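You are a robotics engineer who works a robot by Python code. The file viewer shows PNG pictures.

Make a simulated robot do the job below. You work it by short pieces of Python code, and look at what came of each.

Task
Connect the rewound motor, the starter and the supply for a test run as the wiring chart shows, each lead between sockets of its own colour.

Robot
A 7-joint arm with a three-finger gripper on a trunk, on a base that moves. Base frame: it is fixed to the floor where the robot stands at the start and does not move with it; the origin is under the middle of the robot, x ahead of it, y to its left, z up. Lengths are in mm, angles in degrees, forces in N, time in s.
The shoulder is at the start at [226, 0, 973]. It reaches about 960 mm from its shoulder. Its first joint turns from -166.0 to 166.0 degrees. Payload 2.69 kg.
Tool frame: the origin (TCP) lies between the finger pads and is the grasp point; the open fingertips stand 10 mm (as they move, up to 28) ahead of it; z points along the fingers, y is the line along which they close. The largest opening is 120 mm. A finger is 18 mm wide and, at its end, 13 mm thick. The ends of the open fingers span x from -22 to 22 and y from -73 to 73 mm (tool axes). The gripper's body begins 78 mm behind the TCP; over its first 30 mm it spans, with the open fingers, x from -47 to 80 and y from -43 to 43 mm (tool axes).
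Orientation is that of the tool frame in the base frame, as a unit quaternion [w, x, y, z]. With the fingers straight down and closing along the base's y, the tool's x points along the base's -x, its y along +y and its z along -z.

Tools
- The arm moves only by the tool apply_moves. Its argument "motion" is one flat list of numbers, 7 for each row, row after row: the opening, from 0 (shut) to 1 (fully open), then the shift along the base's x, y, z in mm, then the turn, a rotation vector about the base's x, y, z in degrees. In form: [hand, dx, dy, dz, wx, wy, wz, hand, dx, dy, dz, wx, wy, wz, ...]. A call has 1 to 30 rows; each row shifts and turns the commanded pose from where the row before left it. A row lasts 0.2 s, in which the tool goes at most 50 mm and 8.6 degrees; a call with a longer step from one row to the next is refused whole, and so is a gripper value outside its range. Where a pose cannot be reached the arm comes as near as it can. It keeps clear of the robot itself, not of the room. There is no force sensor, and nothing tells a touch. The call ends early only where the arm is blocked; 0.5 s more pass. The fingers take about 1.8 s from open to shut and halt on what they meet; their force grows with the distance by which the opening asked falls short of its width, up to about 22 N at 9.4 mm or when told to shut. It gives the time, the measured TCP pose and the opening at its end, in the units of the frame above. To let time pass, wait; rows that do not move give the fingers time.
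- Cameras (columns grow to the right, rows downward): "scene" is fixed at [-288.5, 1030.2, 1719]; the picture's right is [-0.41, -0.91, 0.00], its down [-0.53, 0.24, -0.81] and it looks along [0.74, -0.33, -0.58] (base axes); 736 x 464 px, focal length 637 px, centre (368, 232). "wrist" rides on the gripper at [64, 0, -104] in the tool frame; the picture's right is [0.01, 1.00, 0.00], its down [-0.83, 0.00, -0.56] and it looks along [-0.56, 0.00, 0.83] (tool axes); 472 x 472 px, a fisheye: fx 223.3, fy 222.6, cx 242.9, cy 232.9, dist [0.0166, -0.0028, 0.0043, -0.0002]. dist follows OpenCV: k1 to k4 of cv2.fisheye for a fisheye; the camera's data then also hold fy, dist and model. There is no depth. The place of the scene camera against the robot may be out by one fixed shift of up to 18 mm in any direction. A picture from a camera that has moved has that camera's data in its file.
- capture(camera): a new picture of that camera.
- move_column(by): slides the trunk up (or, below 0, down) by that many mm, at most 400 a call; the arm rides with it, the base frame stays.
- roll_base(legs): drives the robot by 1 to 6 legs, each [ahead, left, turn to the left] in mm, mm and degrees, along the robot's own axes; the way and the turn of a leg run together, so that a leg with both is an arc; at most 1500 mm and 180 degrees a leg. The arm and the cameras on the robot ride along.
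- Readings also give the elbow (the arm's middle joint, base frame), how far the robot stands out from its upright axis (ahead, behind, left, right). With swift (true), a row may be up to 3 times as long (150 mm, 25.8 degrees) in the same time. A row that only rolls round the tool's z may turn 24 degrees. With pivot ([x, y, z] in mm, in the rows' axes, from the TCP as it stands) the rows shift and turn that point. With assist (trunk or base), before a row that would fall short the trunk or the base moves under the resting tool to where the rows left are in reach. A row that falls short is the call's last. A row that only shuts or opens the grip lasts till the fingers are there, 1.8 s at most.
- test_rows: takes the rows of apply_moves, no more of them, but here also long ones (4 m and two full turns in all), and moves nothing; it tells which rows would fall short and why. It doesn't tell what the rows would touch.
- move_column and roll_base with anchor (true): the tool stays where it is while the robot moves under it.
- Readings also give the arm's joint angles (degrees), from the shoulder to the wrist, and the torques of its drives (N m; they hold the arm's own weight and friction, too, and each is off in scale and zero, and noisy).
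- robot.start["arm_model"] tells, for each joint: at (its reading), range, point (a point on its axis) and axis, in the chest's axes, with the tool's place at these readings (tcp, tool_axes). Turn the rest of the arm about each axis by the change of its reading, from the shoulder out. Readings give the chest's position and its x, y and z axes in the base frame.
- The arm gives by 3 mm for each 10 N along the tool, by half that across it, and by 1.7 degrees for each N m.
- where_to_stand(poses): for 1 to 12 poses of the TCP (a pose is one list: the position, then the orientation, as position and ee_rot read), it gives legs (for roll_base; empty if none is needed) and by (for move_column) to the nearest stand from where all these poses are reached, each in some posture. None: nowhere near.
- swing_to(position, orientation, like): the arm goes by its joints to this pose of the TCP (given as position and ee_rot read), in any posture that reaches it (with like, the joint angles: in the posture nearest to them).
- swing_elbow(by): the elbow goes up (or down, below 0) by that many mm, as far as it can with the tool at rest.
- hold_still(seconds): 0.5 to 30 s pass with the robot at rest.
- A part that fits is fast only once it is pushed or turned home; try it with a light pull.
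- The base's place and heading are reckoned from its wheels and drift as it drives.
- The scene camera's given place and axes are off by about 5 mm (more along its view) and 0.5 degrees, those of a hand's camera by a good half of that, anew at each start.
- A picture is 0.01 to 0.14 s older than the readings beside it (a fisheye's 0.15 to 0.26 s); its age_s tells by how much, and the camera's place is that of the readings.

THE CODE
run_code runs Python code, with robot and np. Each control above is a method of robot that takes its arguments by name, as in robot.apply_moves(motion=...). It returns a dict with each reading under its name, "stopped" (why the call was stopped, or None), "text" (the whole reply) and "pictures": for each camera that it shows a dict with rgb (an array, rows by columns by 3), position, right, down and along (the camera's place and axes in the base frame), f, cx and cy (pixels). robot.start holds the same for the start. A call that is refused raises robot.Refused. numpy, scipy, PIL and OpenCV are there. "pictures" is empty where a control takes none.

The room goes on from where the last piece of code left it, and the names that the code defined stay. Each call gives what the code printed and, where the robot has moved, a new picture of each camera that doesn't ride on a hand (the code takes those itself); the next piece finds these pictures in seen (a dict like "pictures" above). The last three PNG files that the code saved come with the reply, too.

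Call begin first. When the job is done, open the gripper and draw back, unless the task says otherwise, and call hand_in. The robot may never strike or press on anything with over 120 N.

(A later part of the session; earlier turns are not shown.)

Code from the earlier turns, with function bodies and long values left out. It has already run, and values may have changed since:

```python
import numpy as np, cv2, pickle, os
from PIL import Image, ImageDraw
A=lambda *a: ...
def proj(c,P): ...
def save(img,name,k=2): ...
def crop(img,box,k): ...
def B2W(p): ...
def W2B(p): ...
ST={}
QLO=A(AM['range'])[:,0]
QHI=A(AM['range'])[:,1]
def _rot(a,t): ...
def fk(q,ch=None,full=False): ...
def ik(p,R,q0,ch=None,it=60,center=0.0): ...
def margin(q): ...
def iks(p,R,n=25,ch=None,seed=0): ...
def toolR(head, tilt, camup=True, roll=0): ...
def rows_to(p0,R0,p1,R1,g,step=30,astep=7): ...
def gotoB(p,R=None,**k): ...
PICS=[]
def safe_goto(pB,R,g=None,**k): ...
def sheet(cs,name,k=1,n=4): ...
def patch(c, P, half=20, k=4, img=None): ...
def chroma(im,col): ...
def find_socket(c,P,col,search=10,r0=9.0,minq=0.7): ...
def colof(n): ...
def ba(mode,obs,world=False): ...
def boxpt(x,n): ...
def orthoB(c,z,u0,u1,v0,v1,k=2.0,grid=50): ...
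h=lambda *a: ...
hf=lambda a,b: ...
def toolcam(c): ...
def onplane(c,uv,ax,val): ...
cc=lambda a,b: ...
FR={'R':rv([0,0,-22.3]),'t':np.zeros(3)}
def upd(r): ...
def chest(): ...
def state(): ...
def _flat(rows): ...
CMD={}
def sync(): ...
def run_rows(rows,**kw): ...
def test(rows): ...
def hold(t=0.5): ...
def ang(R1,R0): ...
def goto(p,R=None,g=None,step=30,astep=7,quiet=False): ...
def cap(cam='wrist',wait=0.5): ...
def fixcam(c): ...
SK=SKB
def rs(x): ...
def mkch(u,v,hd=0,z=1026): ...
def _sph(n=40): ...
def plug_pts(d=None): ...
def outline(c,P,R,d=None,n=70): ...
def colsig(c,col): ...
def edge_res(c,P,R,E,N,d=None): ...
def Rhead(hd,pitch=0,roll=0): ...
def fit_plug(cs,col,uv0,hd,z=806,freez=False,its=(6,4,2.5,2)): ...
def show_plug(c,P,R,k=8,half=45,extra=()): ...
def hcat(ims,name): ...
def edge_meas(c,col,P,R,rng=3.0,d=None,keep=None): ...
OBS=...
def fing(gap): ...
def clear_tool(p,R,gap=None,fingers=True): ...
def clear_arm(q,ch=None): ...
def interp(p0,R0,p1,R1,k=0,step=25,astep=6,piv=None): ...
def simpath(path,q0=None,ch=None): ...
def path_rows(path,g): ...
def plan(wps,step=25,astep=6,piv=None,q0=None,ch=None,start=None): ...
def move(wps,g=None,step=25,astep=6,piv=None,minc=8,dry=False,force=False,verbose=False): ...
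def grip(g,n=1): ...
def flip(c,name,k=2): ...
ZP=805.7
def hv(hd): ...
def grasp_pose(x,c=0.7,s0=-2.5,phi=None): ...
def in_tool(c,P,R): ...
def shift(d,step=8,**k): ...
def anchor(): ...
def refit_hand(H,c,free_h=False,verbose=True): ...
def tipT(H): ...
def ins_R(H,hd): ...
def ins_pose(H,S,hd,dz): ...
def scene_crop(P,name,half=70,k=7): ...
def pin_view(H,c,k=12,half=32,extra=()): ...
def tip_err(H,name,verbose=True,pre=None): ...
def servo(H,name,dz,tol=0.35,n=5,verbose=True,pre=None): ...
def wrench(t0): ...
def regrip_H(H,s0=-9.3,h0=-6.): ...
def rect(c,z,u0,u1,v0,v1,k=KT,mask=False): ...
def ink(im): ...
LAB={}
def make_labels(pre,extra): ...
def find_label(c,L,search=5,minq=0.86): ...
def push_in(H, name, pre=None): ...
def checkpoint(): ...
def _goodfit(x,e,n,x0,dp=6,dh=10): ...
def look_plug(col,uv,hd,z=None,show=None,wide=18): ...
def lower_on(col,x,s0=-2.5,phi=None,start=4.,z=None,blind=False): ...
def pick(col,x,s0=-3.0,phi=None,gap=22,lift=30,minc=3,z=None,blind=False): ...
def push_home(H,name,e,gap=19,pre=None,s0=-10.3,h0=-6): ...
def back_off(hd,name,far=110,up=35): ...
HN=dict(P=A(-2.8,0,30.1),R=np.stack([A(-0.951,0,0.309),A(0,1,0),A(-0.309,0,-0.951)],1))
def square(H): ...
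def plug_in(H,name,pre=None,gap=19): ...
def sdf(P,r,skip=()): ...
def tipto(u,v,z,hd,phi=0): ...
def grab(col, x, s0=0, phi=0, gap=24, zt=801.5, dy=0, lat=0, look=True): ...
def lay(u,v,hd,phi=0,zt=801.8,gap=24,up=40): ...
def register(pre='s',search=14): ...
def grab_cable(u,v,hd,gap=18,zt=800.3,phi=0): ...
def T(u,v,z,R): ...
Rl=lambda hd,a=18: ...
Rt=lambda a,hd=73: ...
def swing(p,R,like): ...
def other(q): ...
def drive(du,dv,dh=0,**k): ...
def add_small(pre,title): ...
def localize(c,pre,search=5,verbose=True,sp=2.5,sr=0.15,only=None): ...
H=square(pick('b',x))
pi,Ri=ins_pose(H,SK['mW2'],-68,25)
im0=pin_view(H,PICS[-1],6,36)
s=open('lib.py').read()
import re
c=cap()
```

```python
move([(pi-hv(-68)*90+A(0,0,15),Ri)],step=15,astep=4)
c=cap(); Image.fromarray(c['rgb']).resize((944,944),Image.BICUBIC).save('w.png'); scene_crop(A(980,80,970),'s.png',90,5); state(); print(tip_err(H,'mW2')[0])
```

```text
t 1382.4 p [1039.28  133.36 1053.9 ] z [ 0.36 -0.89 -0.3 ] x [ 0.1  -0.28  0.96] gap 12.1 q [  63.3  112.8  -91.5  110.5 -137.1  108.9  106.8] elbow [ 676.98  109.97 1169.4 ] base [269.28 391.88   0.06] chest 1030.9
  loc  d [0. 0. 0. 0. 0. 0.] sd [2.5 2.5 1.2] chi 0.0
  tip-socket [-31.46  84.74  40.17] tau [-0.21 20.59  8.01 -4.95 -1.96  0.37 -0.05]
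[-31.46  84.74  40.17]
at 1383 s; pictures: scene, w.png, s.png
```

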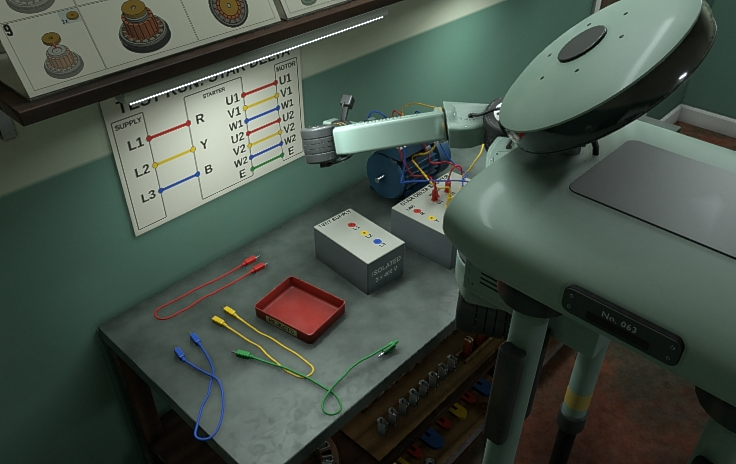

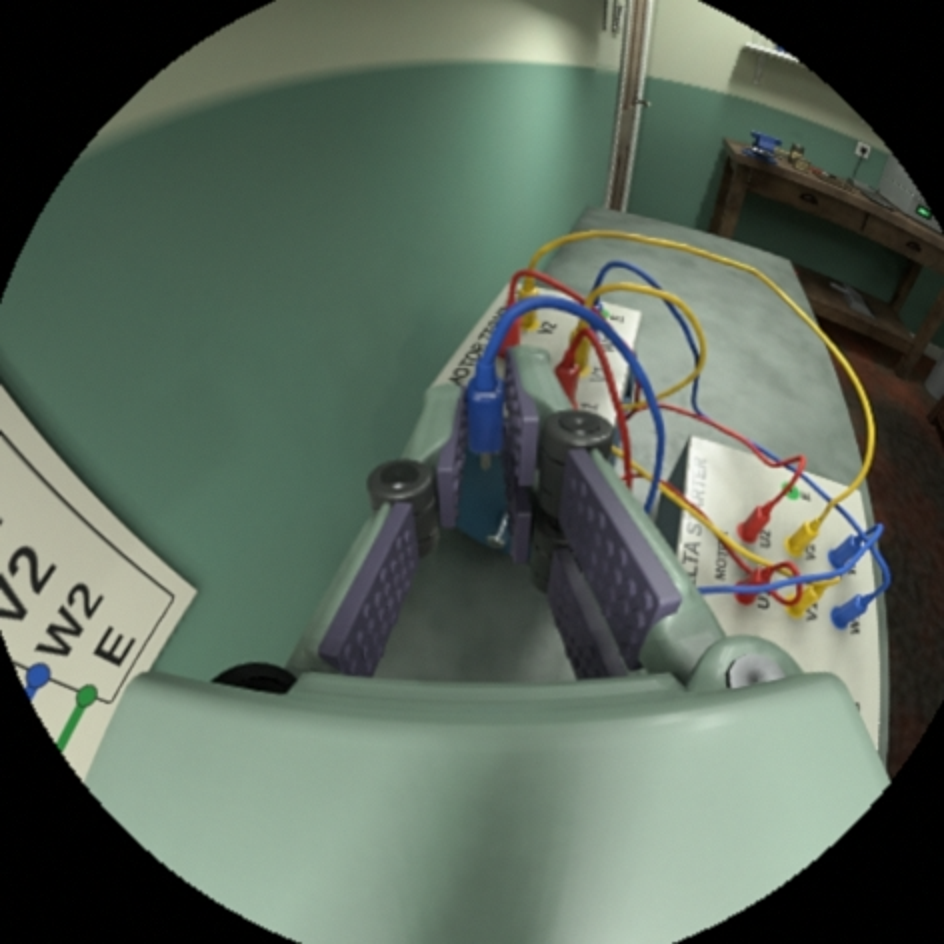

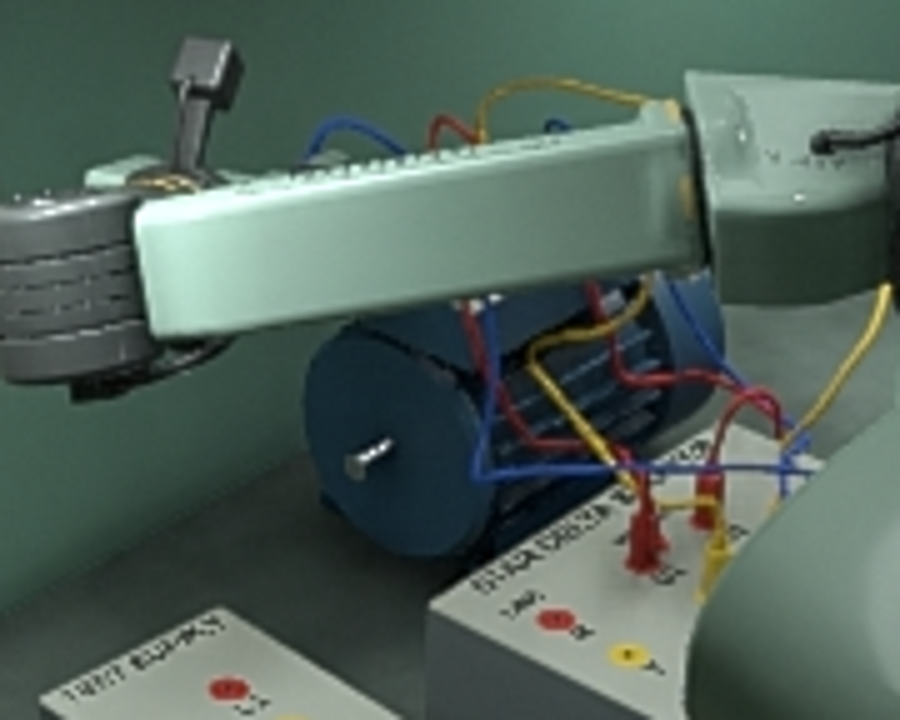

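```python
move([(pi,Ri)],step=12,astep=4)
e,cl=tip_err(H,'mW2'); hcat([crop(cl['rgb'],(130,90,380,340),3.2),pin_view(H,cl,6,60,[SK['mW2']])],'w.png'); scene_crop(A(980,80,970),'s.png',90,5); state()
```

```text
loc omw2 d [-0.18  2.1  -0.3   0.01  0.    0.01] sd [0.43 0.8  1.16] chi 0.31
  tip-socket [-0.07  1.87 22.97] tau [-0.47 23.06  8.29 -4.83 -2.07  0.27 -0.03]
t 1385.3 p [1070.85   48.38 1037.  ] z [ 0.36 -0.89 -0.3 ] x [ 0.11 -0.28  0.96] gap 12.1 q [  66.5  110.1  -95.4  100.8 -142.3   96.7  101.8] elbow [ 665.61   94.27 1153.2 ] base [269.28 391.88   0.06] chest 1030.9
at 1385 s; pictures: scene, w.png, s.png
```

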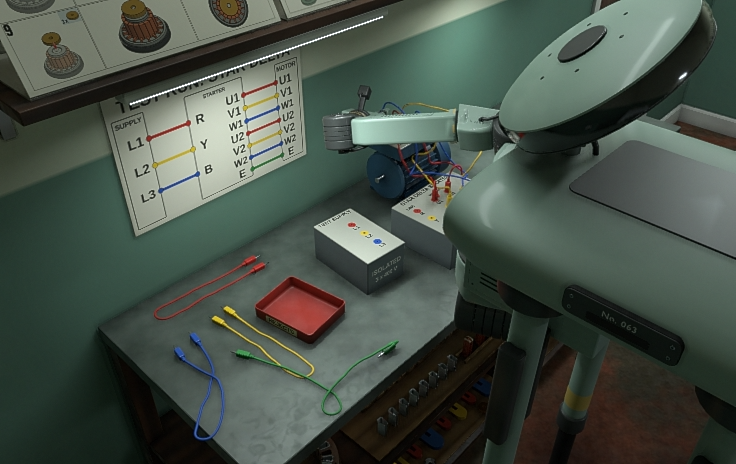

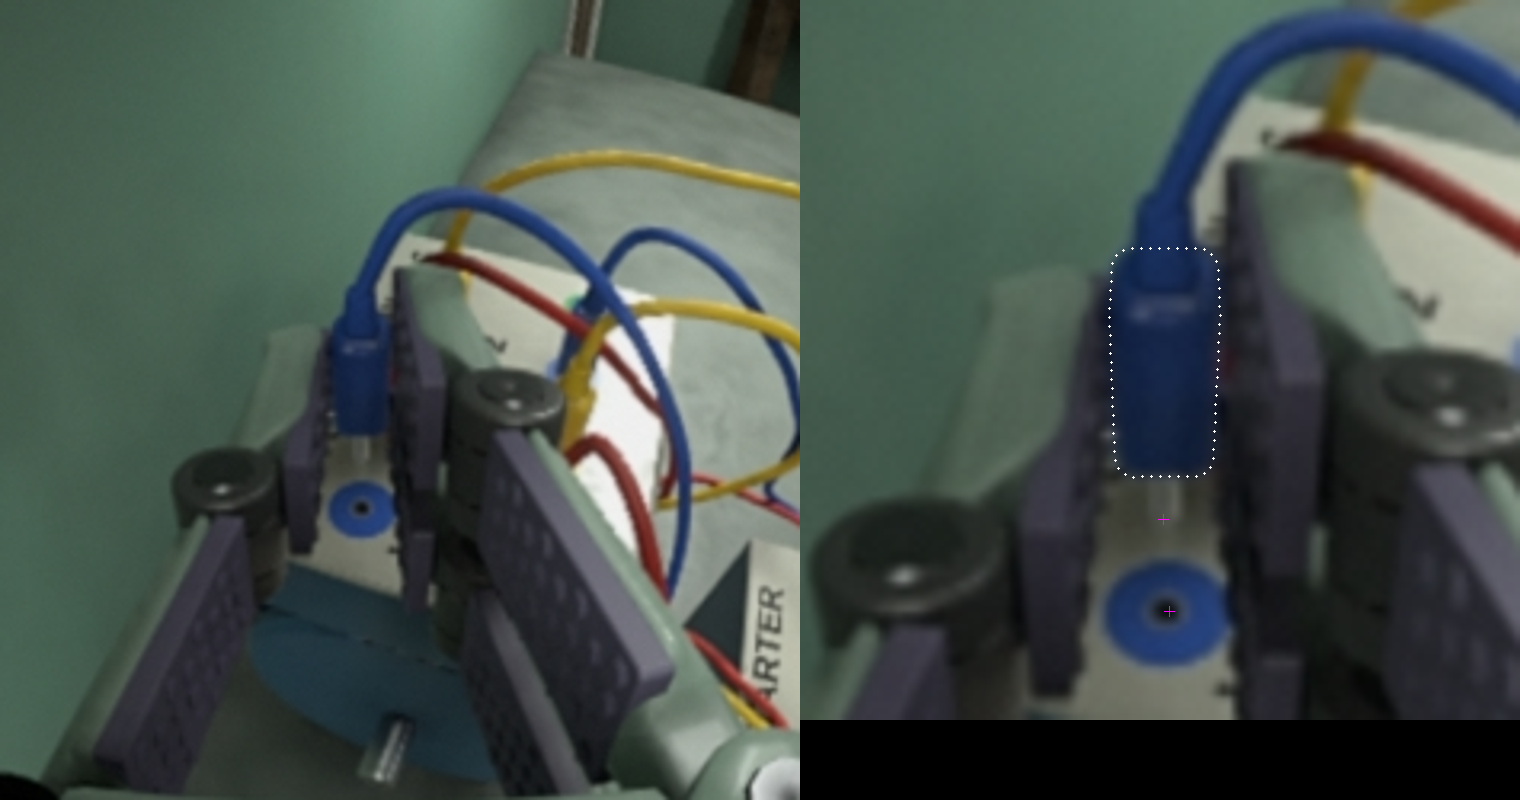

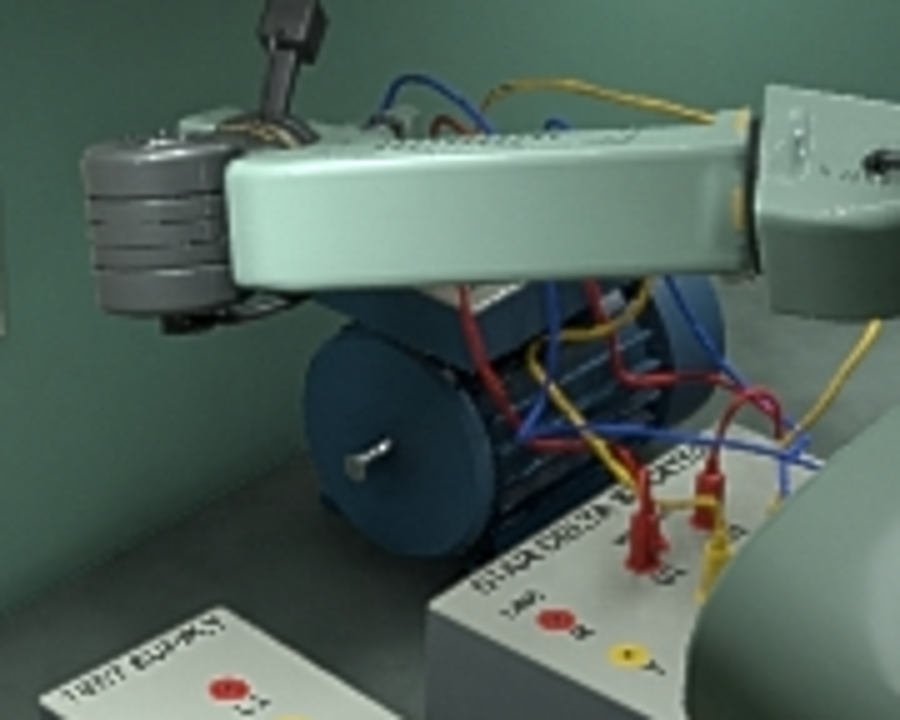

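```python
print([L['n'] for L in LAB['m']],[L['n'] for L in LAB['s']])
e,cl=tip_err(H,'mW2',pre='ms')
shift(A(0,0,11)-A(0,1.9,23)-A(0,0,0),step=5)
e,cl=tip_err(H,'mW2',pre='m');e,cl=tip_err(H,'mW2',pre='ms')
hcat([Image.fromarray(cl['rgb']).resize((944,944),Image.BICUBIC),pin_view(H,cl,8,45,[SK['mW2']])],'w.png'); state()
```

```text
['mW2', 'mU2', 'mV2', 'mU1', 'mV1', 'mW1', 'mE', 't0', 't1', 't2', 't3', 't4', 't5', 'omW2', 'mW2a', 'mW2b', 'omU2', 'mU2a', 'mU2b', 'omV2', 'mV2a', 'mV2b', 'omU1', 'mU1a', 'mU1b', 'omV1', 'mV1a', 'mV1b', 'omW1', 'mW1a', 'mW1b', 'omE', 'q0', 'q1', 'q2', 'q3', 'q4', 'q5', 'q6', 'q7', 'q8', 'q9', 'q10', 'q11', 'q12'] ['sW2', 'sW1', 'sB', 'sV2', 'sV1', 'sU2', 'sU1', 'sR', 'sY', 'sE', 't0', 't1', 't2', 't3', 't4', 't5', 't6', 't7', 'line', 'mot', 'mot2', 'osW2', 'sW2a', 'sW2b', 'osW1', 'sW1a', 'sW1b', 'osB', 'osV2', 'sV2a', 'sV2b', 'osV1', 'sV1a', 'sV1b', 'osU2', 'sU2a', 'sU2b', 'osU1', 'sU1a', 'sU1b', 'osR', 'osY', 'osE']
  loc sE mW2 t6 t7 su2a d [ 0.05  0.74 -2.01  0.06 -0.09  0.12] sd [0.37 0.45 0.67] chi 0.52
  tip-socket [ 0.31  0.66 21.25] tau [-0.19 22.81  8.47 -4.72 -2.1   0.26 -0.04]
  loc  d [0. 0. 0. 0. 0. 0.] sd [2.5 2.5 1.2] chi 0.0
  tip-socket [-0.45 -2.59 12.47] tau [-0.19 23.01  8.44 -4.94 -2.07  0.26 -0.02]
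  loc sE se t6 t7 d [ 0.37  2.88 -1.51  0.07 -0.09  0.22] sd [0.61 0.92 1.04] chi 0.57
  tip-socket [ 0.04  0.29 11.04] tau [-0.04 23.17  8.37 -4.6  -2.09  0.29 -0.04]
t 1387.9 p [1070.25   45.93 1026.3 ] z [ 0.36 -0.89 -0.3 ] x [ 0.11 -0.28  0.96] gap 12.1 q [  66.5  109.3  -96.3  101.2 -143.2   96.7  102.6] elbow [ 667.79   93.24 1145.2 ] base [269.28 391.88   0.06] chest 1030.9
at 1388 s; pictures: scene, w.png
```

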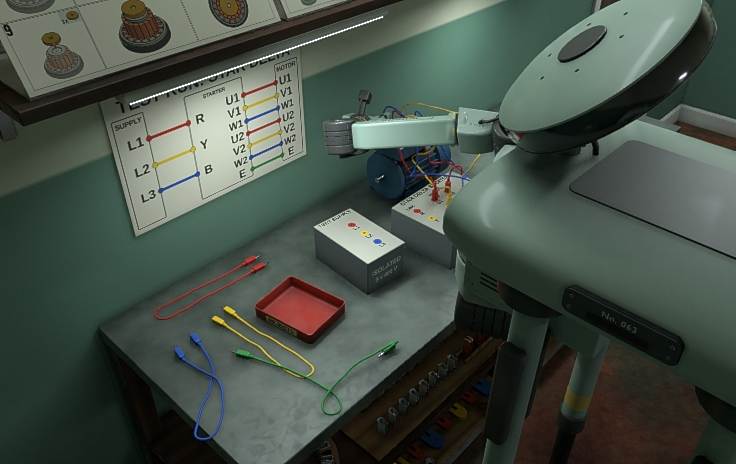

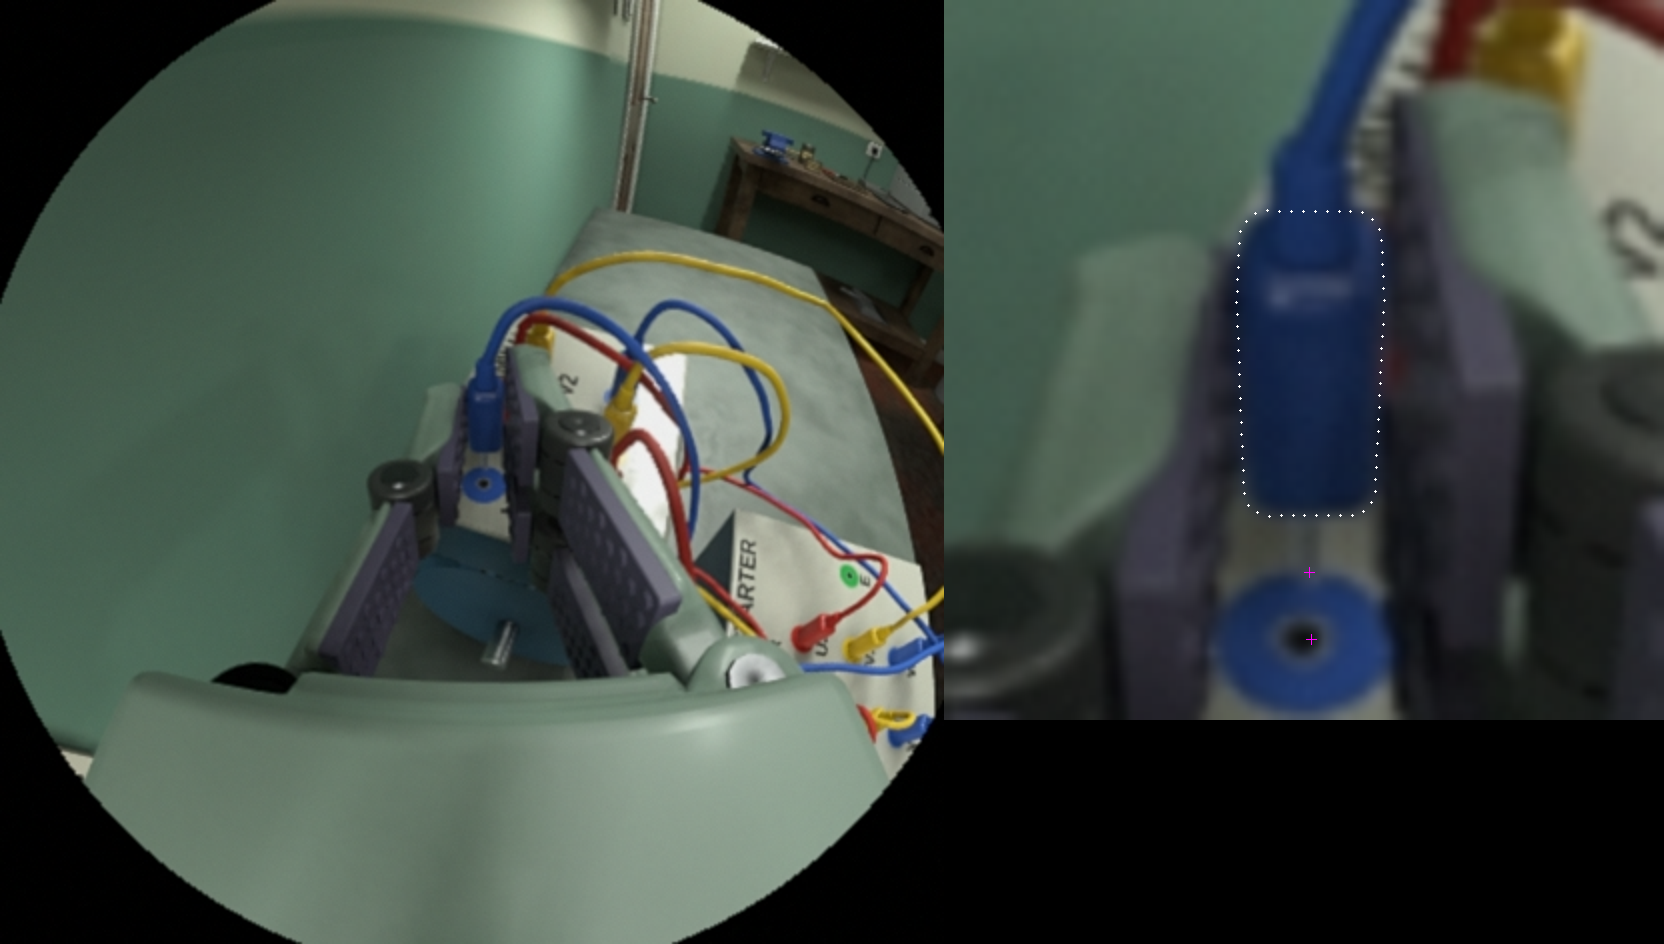

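```python
src='''
def find_hole(c,P,search=3.5):
    k=6; half=8; im=patch(c,P,half,k).astype(np.float32).max(-1)
    yy,xx=np.mgrid[-4*k:4*k+1,-4*k:4*k+1]; rr=np.hypot(xx,yy)/k
    T=np.clip((rr-1.4)/1.6,0,1).astype(np.float32); m=cv2.matchTemplate(im,T,cv2.TM_CCOEFF_NORMED)
    i,j=np.unravel_index(m.argmax(),m.shape); du=(m.shape[0]//2-i)/k; dv=(m.shape[1]//2-j)/k
    if m.max()<0.75 or np.hypot(du,dv)>search: return None
    return proj(c,P+A(du,dv,0)),m.max()
HOLE={'n':None}
'''
exec(src); 
t=s[s.rfind('def localize('):]
t=t.replace("    def pose(x): return","""    hn=HOLE['n']
    if hn and hn not in FILLED and hn not in [x[0] for x in o] and 'o'+hn.lower() not in [x[0] for x in o] and np.linalg.norm(proj(c,SK[hn])-proj(c,c['tp']+c['tR']@A(-29,0,38.7)))>5:
        f=find_hole(c,SK[hn])
        if f: o.append(('hole',SK[hn],f[0],0.15))
    def pose(x): return""")
exec(t); open('lib.py','a').write('\n'+src+t+'\n')
def shiftFR(d):
    FR['t']=FR['t']+A(d); CMD['p']=CMD['p']+A(d); upd(ST['r'])
shiftFR((0.4,2.4,-1.5))
HOLE['n']='mW2'
e,cl=tip_err(H,'mW2',pre='ms'); print(find_hole(cl,SK['mW2']),proj(cl,SK['mW2']))
e,cl=servo(H,'mW2',6,pre='ms')
pin_view(H,cl,12,36,[SK['mW2']]).save('w.png')
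```

```text
loc sE omw2 mv2b se t6 t7 su2a d [-0.47  0.17 -0.3  -0.02 -0.19  0.16] sd [0.33 0.42 0.53] chi 0.55
  tip-socket [-0.36 -0.1  10.82] tau [-0.2  22.91  8.41 -4.61 -2.1   0.28 -0.04]
(array([241.19, 241.32]), np.float32(0.93050796)) [241.77 241.51]
  loc sE omw2 mv2b se t6 t7 su2a d [-0.47  0.07 -0.32 -0.02 -0.18  0.15] sd [0.34 0.43 0.54] chi 0.54
  tip-socket [-0.33 -0.11 10.8 ] tau [-0.21 23.02  8.32 -4.6  -2.07  0.26 -0.05]
  loc mv2 omw2 t6 t7 su2a ose d [-0.91 -0.25 -0.45 -0.01 -0.2   0.16] sd [0.35 0.45 0.56] chi 0.63
  tip-socket [ 0.5  -0.79  6.56] tau [-0.27 22.68  8.48 -4.71 -2.09  0.31 -0.06]
  loc sE mv2 t6 t7 su2a hole d [-1.44 -0.25 -0.32 -0.03 -0.21  0.21] sd [0.34 0.45 0.59] chi 0.77
  tip-socket [-0.1   0.63  5.31] tau [-0.04 23.21  8.31 -4.35 -2.1   0.27 -0.03]
  loc sE mv2 t6 t7 su2a hole d [-1.42 -0.28 -0.33 -0.01 -0.21  0.2 ] sd [0.34 0.45 0.59] chi 0.75
  tip-socket [-0.12  0.53  5.28] tau [-0.13 23.    8.46 -4.32 -2.05  0.27 -0.06]
  loc sE mv2 t6 t7 su2a hole d [-1.81 -1.96 -0.6   0.01 -0.2   0.16] sd [0.35 0.44 0.59] chi 0.7
  tip-socket [-0.77 -0.31  6.2 ] tau [-0.3  22.95  8.52 -4.51 -2.1   0.26 -0.02]
at 1394 s; pictures: scene, w.png
```

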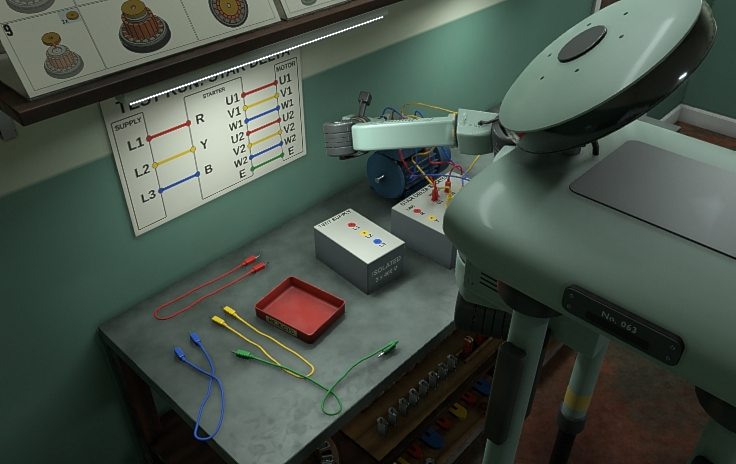

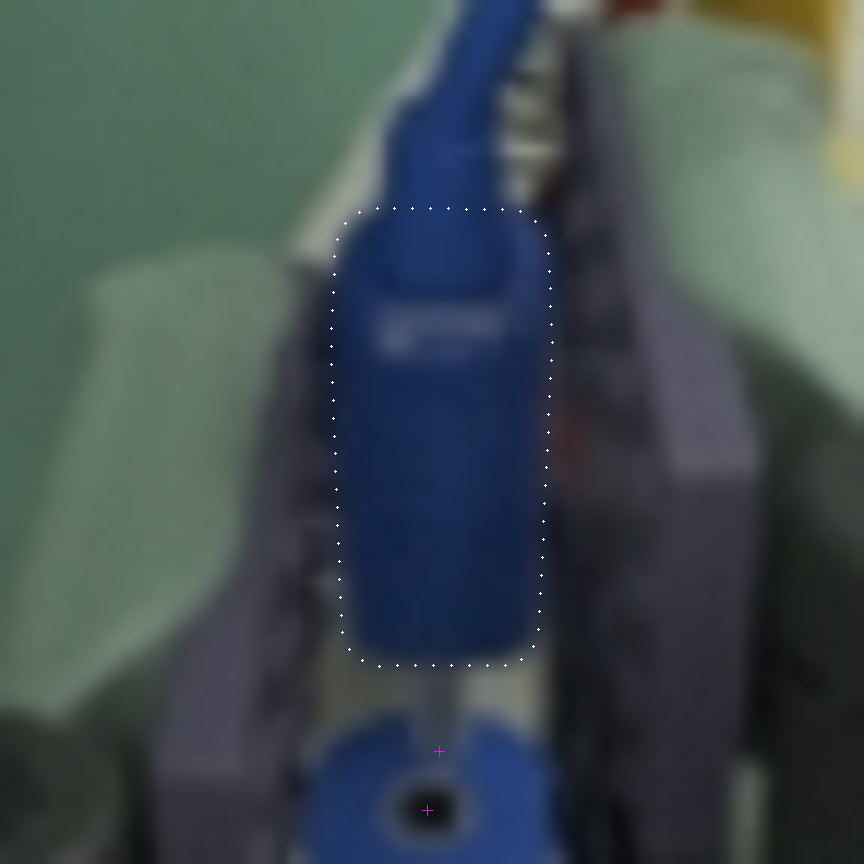

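```python
e,cl=servo(H,'mW2',4,tol=0.45,pre='ms'); shiftFR(cl['dx'][:3])
pin_view(H,cl,8,36,[SK['mW2']]).save('w.png')
e,cl=push_in(H,'mW2','ms'); print(e); pin_view(H,cl,8,45,[SK['mW2']]).save('w2.png'); state()
```

```text
loc mv2 t6 t7 su2a hole d [ 0.08 -1.17 -1.13  0.01 -0.25  0.18] sd [0.37 0.45 0.62] chi 0.64
  tip-socket [ 0.7  -0.2   6.59] tau [-0.23 23.14  8.46 -4.25 -2.08  0.31 -0.06]
  loc sE mv2 se t6 t7 su2a d [-0.53 -0.15  0.27  0.05 -0.12  0.  ] sd [0.42 0.63 0.51] chi 0.49
  tip-socket [-0.26 -0.83  3.24] tau [-0.4  22.9   8.31 -4.64 -2.08  0.27 -0.03]
  loc sE mv2 se t6 t7 su2a d [-1.03 -1.31 -0.2   0.05 -0.17  0.06] sd [0.43 0.65 0.53] chi 0.56
  tip-socket [0.55 0.23 4.58] tau [-0.18 23.18  8.47 -4.54 -2.09  0.28 -0.04]
  loc sE mv2 t6 t7 su2a d [-0.56 -1.36 -0.75  0.06 -0.17  0.  ] sd [0.47 0.67 0.52] chi 0.58
  tip-socket [0.64 0.09 3.53] tau [-0.22 22.92  8.51 -4.54 -2.09  0.27 -0.07]
  loc sE mv2 t6 t7 su2a d [-0.19 -1.22 -0.42  0.05 -0.15  0.04] sd [0.46 0.65 0.53] chi 0.52
  tip-socket [-0.82  0.18  4.35] tau [-0.15 22.92  8.34 -4.68 -2.08  0.31 -0.06]
  in: room 10.3 last [-14.39   0.59  -1.11  -9.81  10.57   5.  ] entry [-2.39  0.11 -0.46 -1.75  3.97  5.  ]
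[ 0.53 -1.19 -9.92]
t 1410.7 p [1072.21   47.52 1002.68] z [ 0.36 -0.89 -0.29] x [ 0.1  -0.27  0.96] gap 12.1 q [  66.   107.6  -98.1  101.7 -145.2   96.9  104.3] elbow [ 669.25   94.05 1132.38] base [269.52 393.15   0.06] chest 1030.8
at 1411 s; pictures: scene, w.png, w2.png
```

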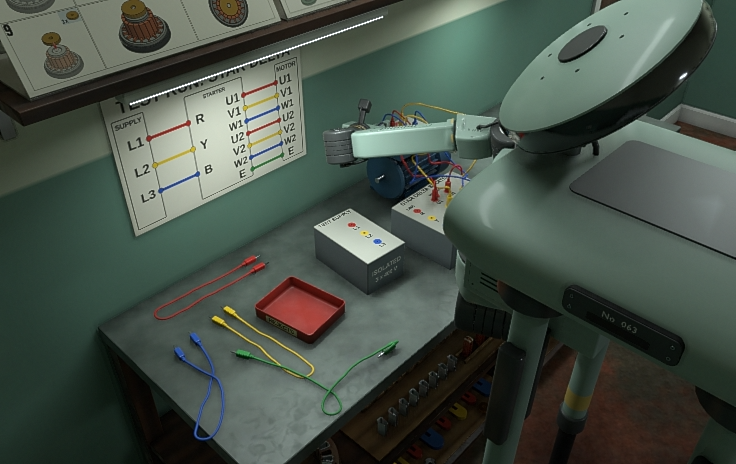

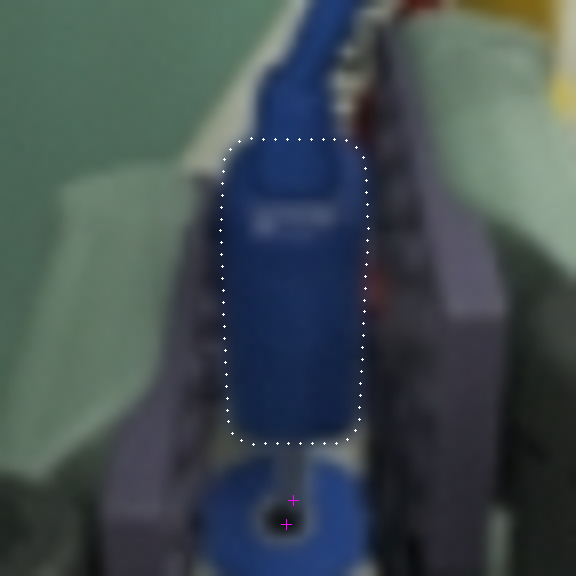

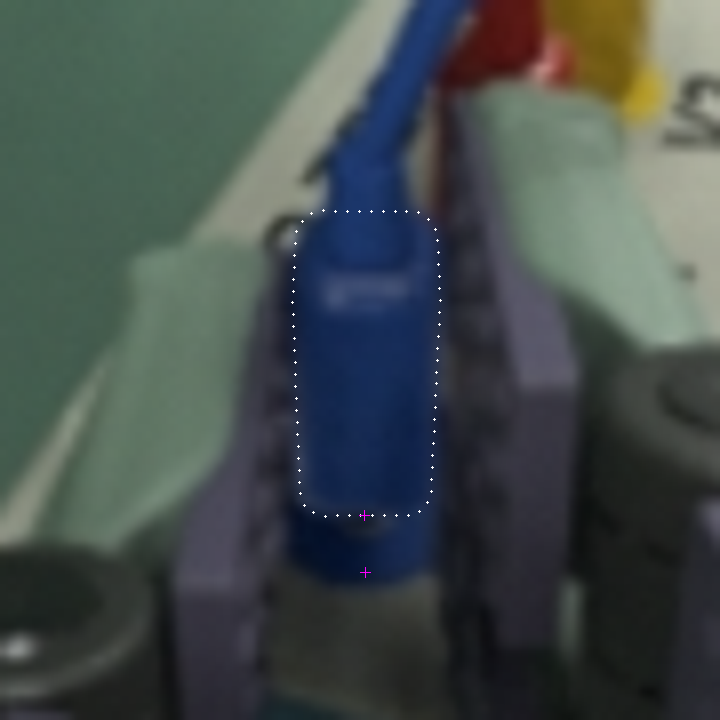

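```python
HOLE['n']=None
H2=push_home(H,'mW2',e,19,'ms'); state()
```

```text
home: gap 12.2 from -9.9 travel,F [[-0.1, 4.4], [-0.1, 8.3], [-0.6, 11.6], [-3.0, 9.2], [-4.6, 11.4], [-4.6, 16.7], [-4.6, 19.0]] => depth 14.6 finger over panel 2.5 pull 0.2 moved 0.23
t 1427.5 p [1074.28   43.65 1005.58] z [ 0.36 -0.88 -0.3 ] x [ 0.11 -0.28  0.95] gap 19.2 q [  66.2  107.5  -97.8  100.9 -145.1   96.3  103.4] elbow [ 670.74   93.49 1134.88] base [269.49 393.06   0.06] chest 1029.5
at 1428 s; pictures: scene, home.png
```

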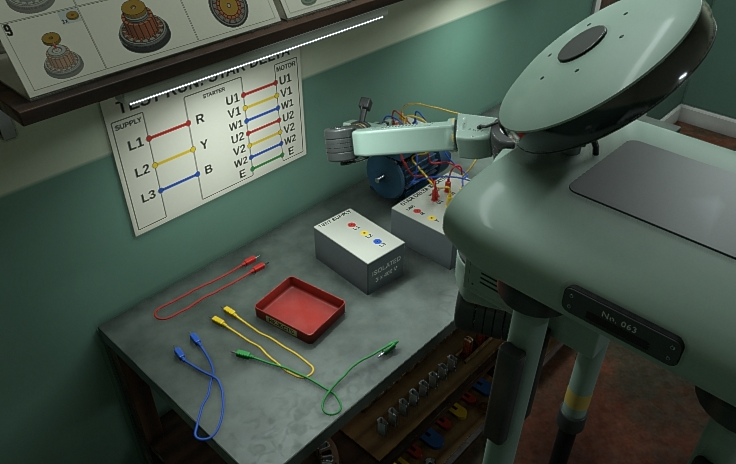

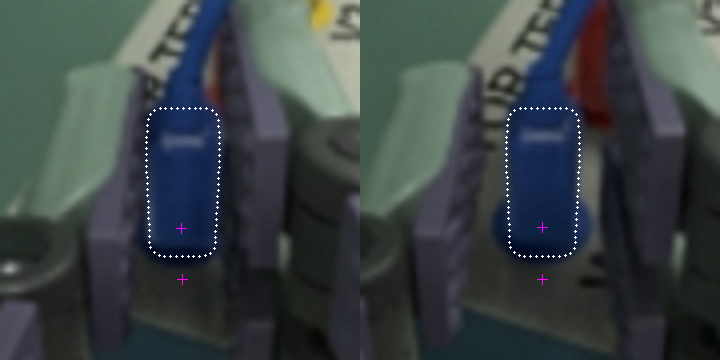

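```python
back_off(-68,'mW2',85,40)
move([(A(930,140,1080),toolR(-50,62))],step=15,astep=4)
c=cap(); Image.fromarray(c['rgb']).resize((944,944),Image.BICUBIC).save('w.png'); state()
sc=cap('scene',0); orthoB(sc,803,620,1170,330,800,2).save('o.png')
```

```text
t 1431.9 p [ 930.47  140.45 1078.28] z [ 0.57 -0.68 -0.47] x [ 0.3  -0.36  0.88] gap 19.2 q [  90.4  110.2  -68.3  133.1 -122.9   96.6   92.4] elbow [ 525.97   63.18 1165.48] base [269.49 393.06   0.06] chest 1029.8
at 1432 s; pictures: scene, w.png, o.png
```

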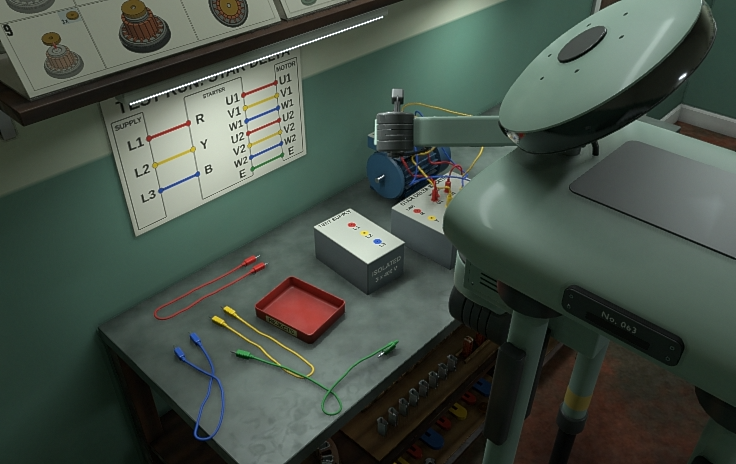

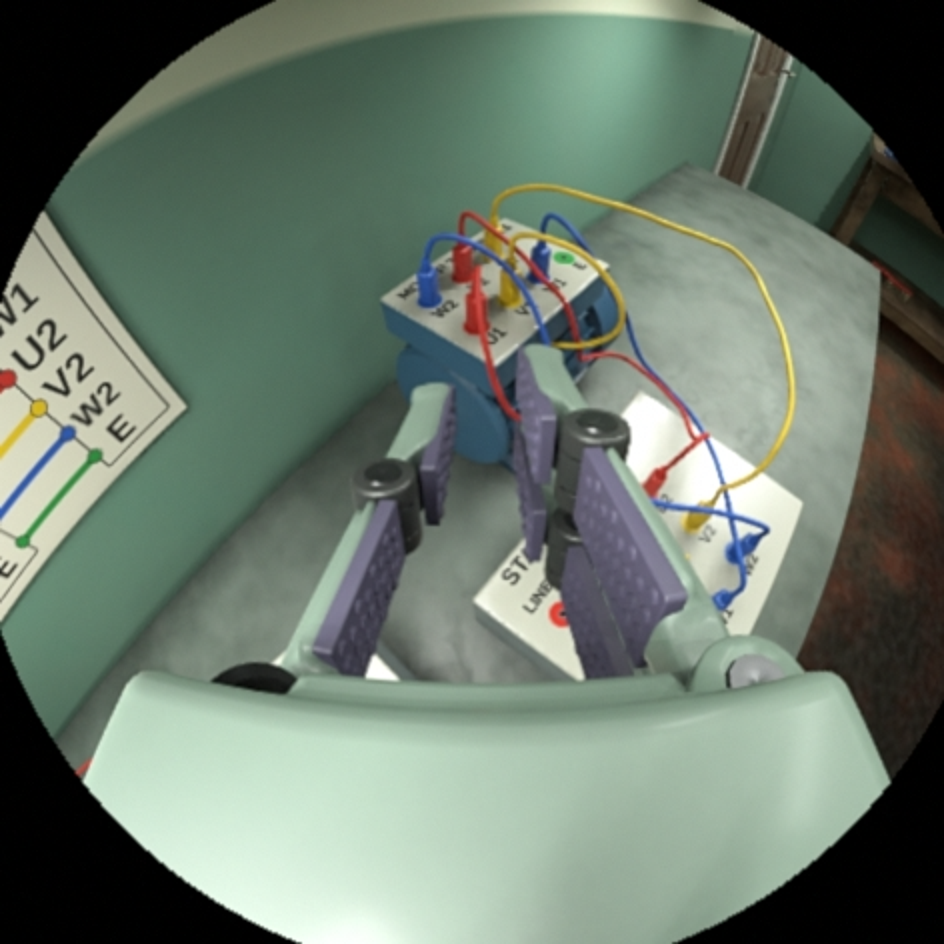

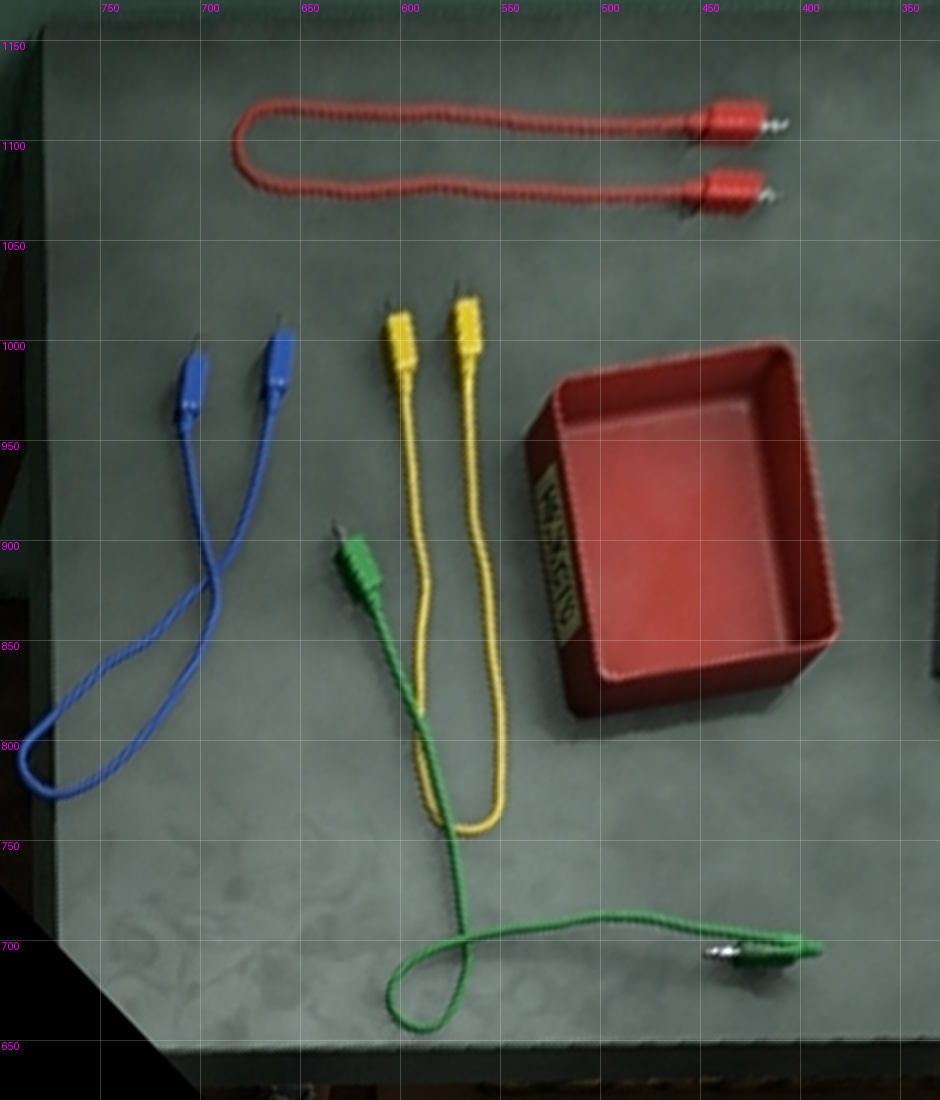

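```python
checkpoint()
for nm in ('mkch','simpath','interp','ik','fk','checkpoint','grip','shift'):
    ms=[m.start() for m in re.finditer(r'^def '+nm+r'\(',s,flags=re.M)]
    if not ms: print('no',nm); continue
    a=ms[-1]; m=re.search(r'\n(?=\S)',s[a:]); print(s[a:a+m.start()])
# postures of earlier insertions
last=None
for c in PICS:
    if c['rgb'].shape[0]==472 and abs(c['tR'][2,2]+0.3)<0.06 and 11<c['gap']<13:
        n=min(SK,key=lambda n:np.linalg.norm(SK[n]-(c['tp']+c['tR']@tipT(HN))))
        if n!=last and np.linalg.norm(SK[n]-(c['tp']+c['tR']@tipT(HN)))<8: print(n,round(float(np.degrees(np.arctan2(c['tR'][1,2],c['tR'][0,2])))),c['q']); last=n
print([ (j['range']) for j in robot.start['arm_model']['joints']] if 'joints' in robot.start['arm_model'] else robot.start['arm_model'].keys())
```

```text
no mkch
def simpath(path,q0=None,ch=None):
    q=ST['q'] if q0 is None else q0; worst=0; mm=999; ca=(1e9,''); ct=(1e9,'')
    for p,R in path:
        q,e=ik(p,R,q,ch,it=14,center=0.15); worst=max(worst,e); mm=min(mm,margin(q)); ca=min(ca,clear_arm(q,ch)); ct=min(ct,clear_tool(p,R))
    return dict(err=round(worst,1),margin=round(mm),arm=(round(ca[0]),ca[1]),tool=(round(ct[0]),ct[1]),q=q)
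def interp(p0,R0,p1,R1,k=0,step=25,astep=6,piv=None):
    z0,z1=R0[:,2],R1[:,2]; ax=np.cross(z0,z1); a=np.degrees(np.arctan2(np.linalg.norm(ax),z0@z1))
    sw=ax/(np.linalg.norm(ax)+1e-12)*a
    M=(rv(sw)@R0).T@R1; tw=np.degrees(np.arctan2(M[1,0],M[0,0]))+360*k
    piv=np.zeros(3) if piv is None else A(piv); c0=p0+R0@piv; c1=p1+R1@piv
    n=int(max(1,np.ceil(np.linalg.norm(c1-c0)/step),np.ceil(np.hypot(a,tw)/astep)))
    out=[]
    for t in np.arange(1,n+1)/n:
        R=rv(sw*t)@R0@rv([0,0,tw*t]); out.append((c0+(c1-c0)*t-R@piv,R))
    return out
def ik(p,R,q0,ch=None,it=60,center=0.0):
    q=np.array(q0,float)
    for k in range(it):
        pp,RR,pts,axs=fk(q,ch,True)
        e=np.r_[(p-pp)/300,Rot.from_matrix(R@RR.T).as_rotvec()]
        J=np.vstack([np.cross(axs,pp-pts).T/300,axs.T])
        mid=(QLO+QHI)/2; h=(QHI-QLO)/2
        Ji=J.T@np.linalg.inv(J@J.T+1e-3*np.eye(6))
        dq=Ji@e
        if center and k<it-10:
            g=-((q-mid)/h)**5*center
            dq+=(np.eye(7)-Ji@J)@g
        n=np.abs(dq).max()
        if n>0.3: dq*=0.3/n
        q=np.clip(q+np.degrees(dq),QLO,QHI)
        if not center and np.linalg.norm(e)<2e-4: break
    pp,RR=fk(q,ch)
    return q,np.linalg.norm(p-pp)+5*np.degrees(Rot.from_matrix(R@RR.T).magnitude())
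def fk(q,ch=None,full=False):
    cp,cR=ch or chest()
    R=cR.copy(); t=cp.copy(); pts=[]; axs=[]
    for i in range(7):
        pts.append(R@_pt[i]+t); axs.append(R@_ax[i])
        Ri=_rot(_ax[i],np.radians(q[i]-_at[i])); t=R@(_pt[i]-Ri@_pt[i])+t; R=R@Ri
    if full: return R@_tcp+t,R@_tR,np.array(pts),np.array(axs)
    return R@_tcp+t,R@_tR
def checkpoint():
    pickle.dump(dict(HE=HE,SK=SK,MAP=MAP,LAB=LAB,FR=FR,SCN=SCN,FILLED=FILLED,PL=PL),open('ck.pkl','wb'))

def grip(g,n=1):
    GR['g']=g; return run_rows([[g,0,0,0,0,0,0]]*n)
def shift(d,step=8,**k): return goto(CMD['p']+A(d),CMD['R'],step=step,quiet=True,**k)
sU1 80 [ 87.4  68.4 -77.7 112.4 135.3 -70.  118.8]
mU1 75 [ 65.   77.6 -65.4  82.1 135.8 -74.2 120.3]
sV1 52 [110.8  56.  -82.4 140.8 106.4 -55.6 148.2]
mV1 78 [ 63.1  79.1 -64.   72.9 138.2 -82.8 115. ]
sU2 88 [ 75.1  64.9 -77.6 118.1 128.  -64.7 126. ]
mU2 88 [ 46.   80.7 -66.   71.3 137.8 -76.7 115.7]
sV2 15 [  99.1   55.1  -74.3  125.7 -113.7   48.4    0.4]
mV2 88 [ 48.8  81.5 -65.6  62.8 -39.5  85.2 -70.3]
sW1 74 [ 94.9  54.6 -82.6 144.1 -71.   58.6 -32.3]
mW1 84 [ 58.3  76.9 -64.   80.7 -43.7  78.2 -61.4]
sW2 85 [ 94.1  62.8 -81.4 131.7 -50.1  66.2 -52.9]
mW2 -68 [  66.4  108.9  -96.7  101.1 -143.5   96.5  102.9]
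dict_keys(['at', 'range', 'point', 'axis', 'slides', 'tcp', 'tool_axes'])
at 1432 s; pictures: none, as the robot has not moved
```

```python
print(QLO,QHI)
xg=A(884,626,ZP,24)
Rm=toolR(-60,20)
for wp in ([(A(860,330,1060),toolR(-70,30)),grasp_pose(xg,150),grasp_pose(xg,22),grasp_pose(xg,0)],):
    path,info=plan(wp)
    for i in info: print(i)
import inspect
print(mkch(100,100,0))
```

```text
[-164.  -66. -147.    2. -164. -115. -172.] [164. 124. 147. 147. 164. 115. 172.]
{'err': np.float64(0.0), 'margin': 1, 'arm': (70, 'shelf'), 'tool': (60, 'shelf'), 'q': array([ 68.7 , 123.15, -63.45, 123.79, -71.34, 110.42, 129.08]), 'k': 0}
{'err': np.float64(0.0), 'margin': 1, 'arm': (70, 'shelf'), 'tool': (60, 'shelf'), 'q': array([  32.3 ,  105.69,  -68.58,  122.32,  -82.08,   92.61, -110.7 ]), 'k': -1}
{'err': np.float64(0.0), 'margin': 18, 'arm': (126, 'supply'), 'tool': (25, 'bench'), 'q': array([  32.63,   98.35,  -85.1 ,  129.44,  -97.77,   83.36, -105.66]), 'k': 0}
{'err': np.float64(0.0), 'margin': 17, 'arm': (116, 'supply'), 'tool': (3, 'bench'), 'q': array([  32.45,   97.09,  -88.25,  129.88, -100.85,   81.87, -104.85]), 'k': 0}
(array([ 226.,  100., 1026.]), array([[1., 0., 0.],
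       [0., 1., 0.],
       [0., 0., 1.]]))
at 1432 s; pictures: none, as the robot has not moved
```

```python
move([(A(860,300,1030),toolR(-65,35)),(A(850,450,960),toolR(-110,0)),grasp_pose(xg,70)],g=22/120,verbose=True)
x,e,c=look_plug('g',xg[:2],xg[3]); Image.fromarray(c['rgb']).resize((944,944),Image.BICUBIC).save('w.png'); state()
```

```text
plan {'err': np.float64(0.0), 'margin': 4, 'arm': (106, 'lamp'), 'tool': (96, 'lamp'), 'q': array([ 73.03, 120.3 , -65.3 , 131.02, -79.9 , 108.02, 124.94]), 'k': 0}
  plan {'err': np.float64(4.3), 'margin': 0, 'arm': (88, 'lamp'), 'tool': (79, 'lamp'), 'q': array([ 63.51, 123.93, -76.74, 125.28, -54.99,  80.38, 172.  ]), 'k': 0}
  plan {'err': np.float64(0.0), 'margin': 2, 'arm': (93, 'lamp'), 'tool': (59, 'tray'), 'q': array([  32.86,  101.37,  -78.6 ,  127.65,  -91.21,   86.39, -107.48]), 'k': -1}
  test: every row is in reach
  plug [881.82 626.18 805.7   25.49] 0.39 [55]
t 1448.4 p [876.11 621.38 900.48] z [ 0.29  0.12 -0.95] x [-0.87 -0.38 -0.31] gap 22.0 q [  31.6   95.2  -76.6  127.4  -95.    92.2 -107.8] elbow [ 819.3   234.26 1071.68] base [269.49 393.06   0.06] chest 1032.6
at 1448 s; pictures: scene, pick.png, w.png
```

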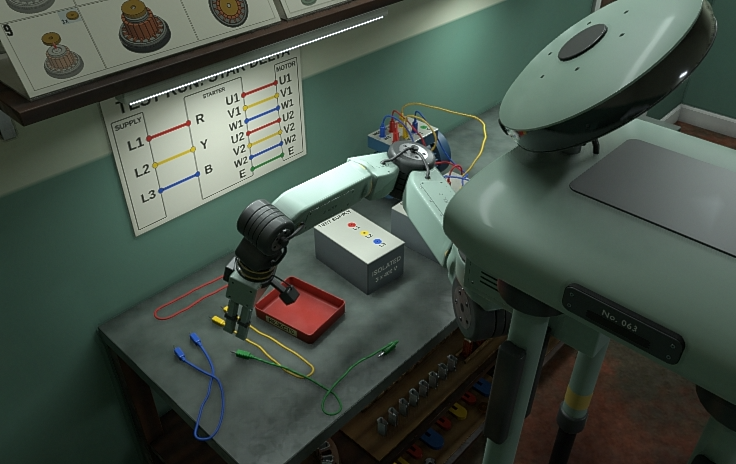

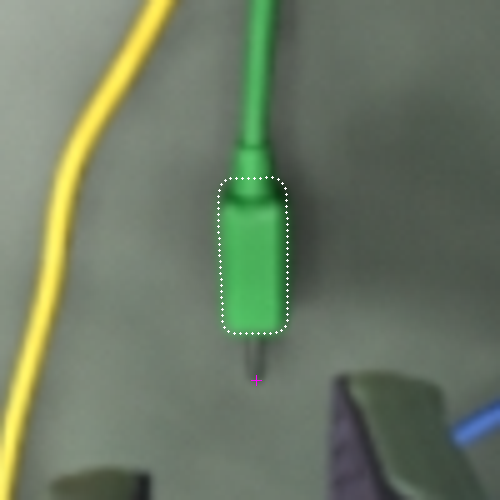

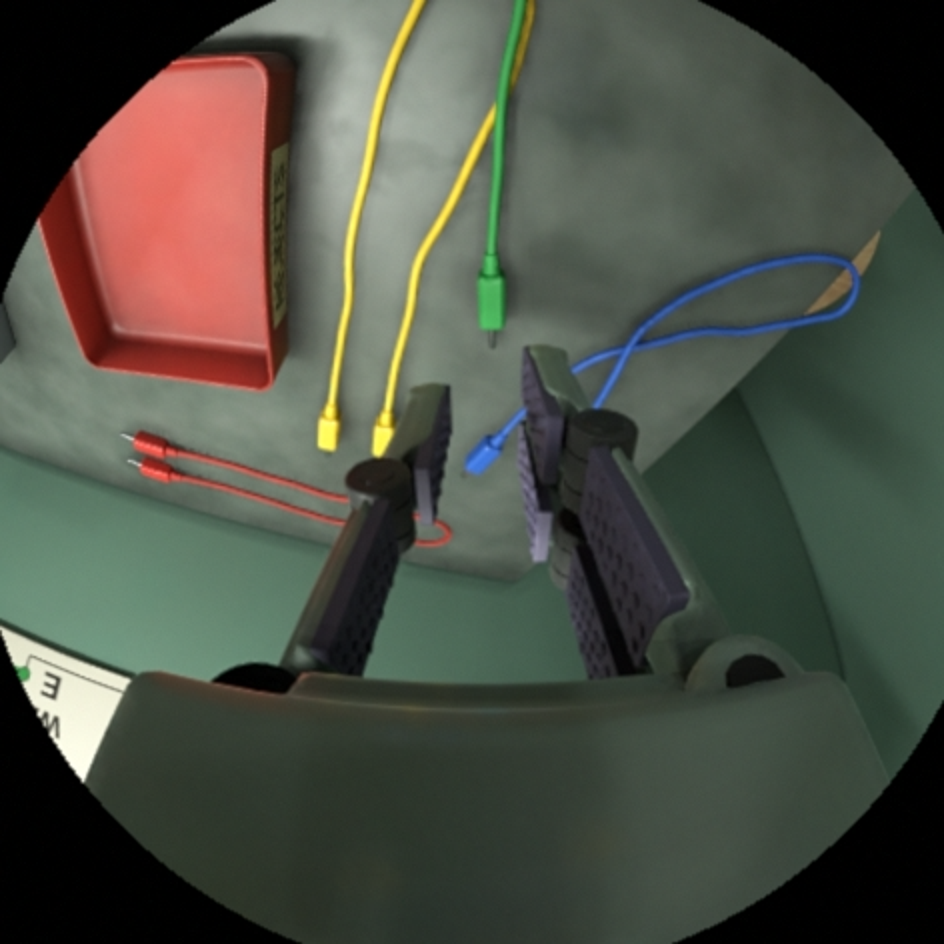

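```python
H=square(pick('g',x,gap=22)); state()
```

```text
plug [881.58 625.92 805.7   25.62] 0.48 [54]
  touch [(0.35, 6.3)] clear 0.39 tip z 798.9 plug in tool [-4.41  0.04 31.01] yaw -0.4
refit ds,dy,dyaw [ 0.94 -0.29 -0.88] rms 0.86 54 P [-5.31 -0.29 31.31] axis [-0.95 -0.02  0.31]
t 1458.8 p [871.36 621.25 861.78] z [ 0.28  0.13 -0.95] x [-0.86 -0.41 -0.31] gap 11.9 q [  32.2   93.   -81.4  129.7  -99.5   89.3 -108. ] elbow [ 821.78  231.19 1047.78] base [269.49 393.06   0.06] chest 1027.7
at 1459 s; pictures: scene, pick.png
```

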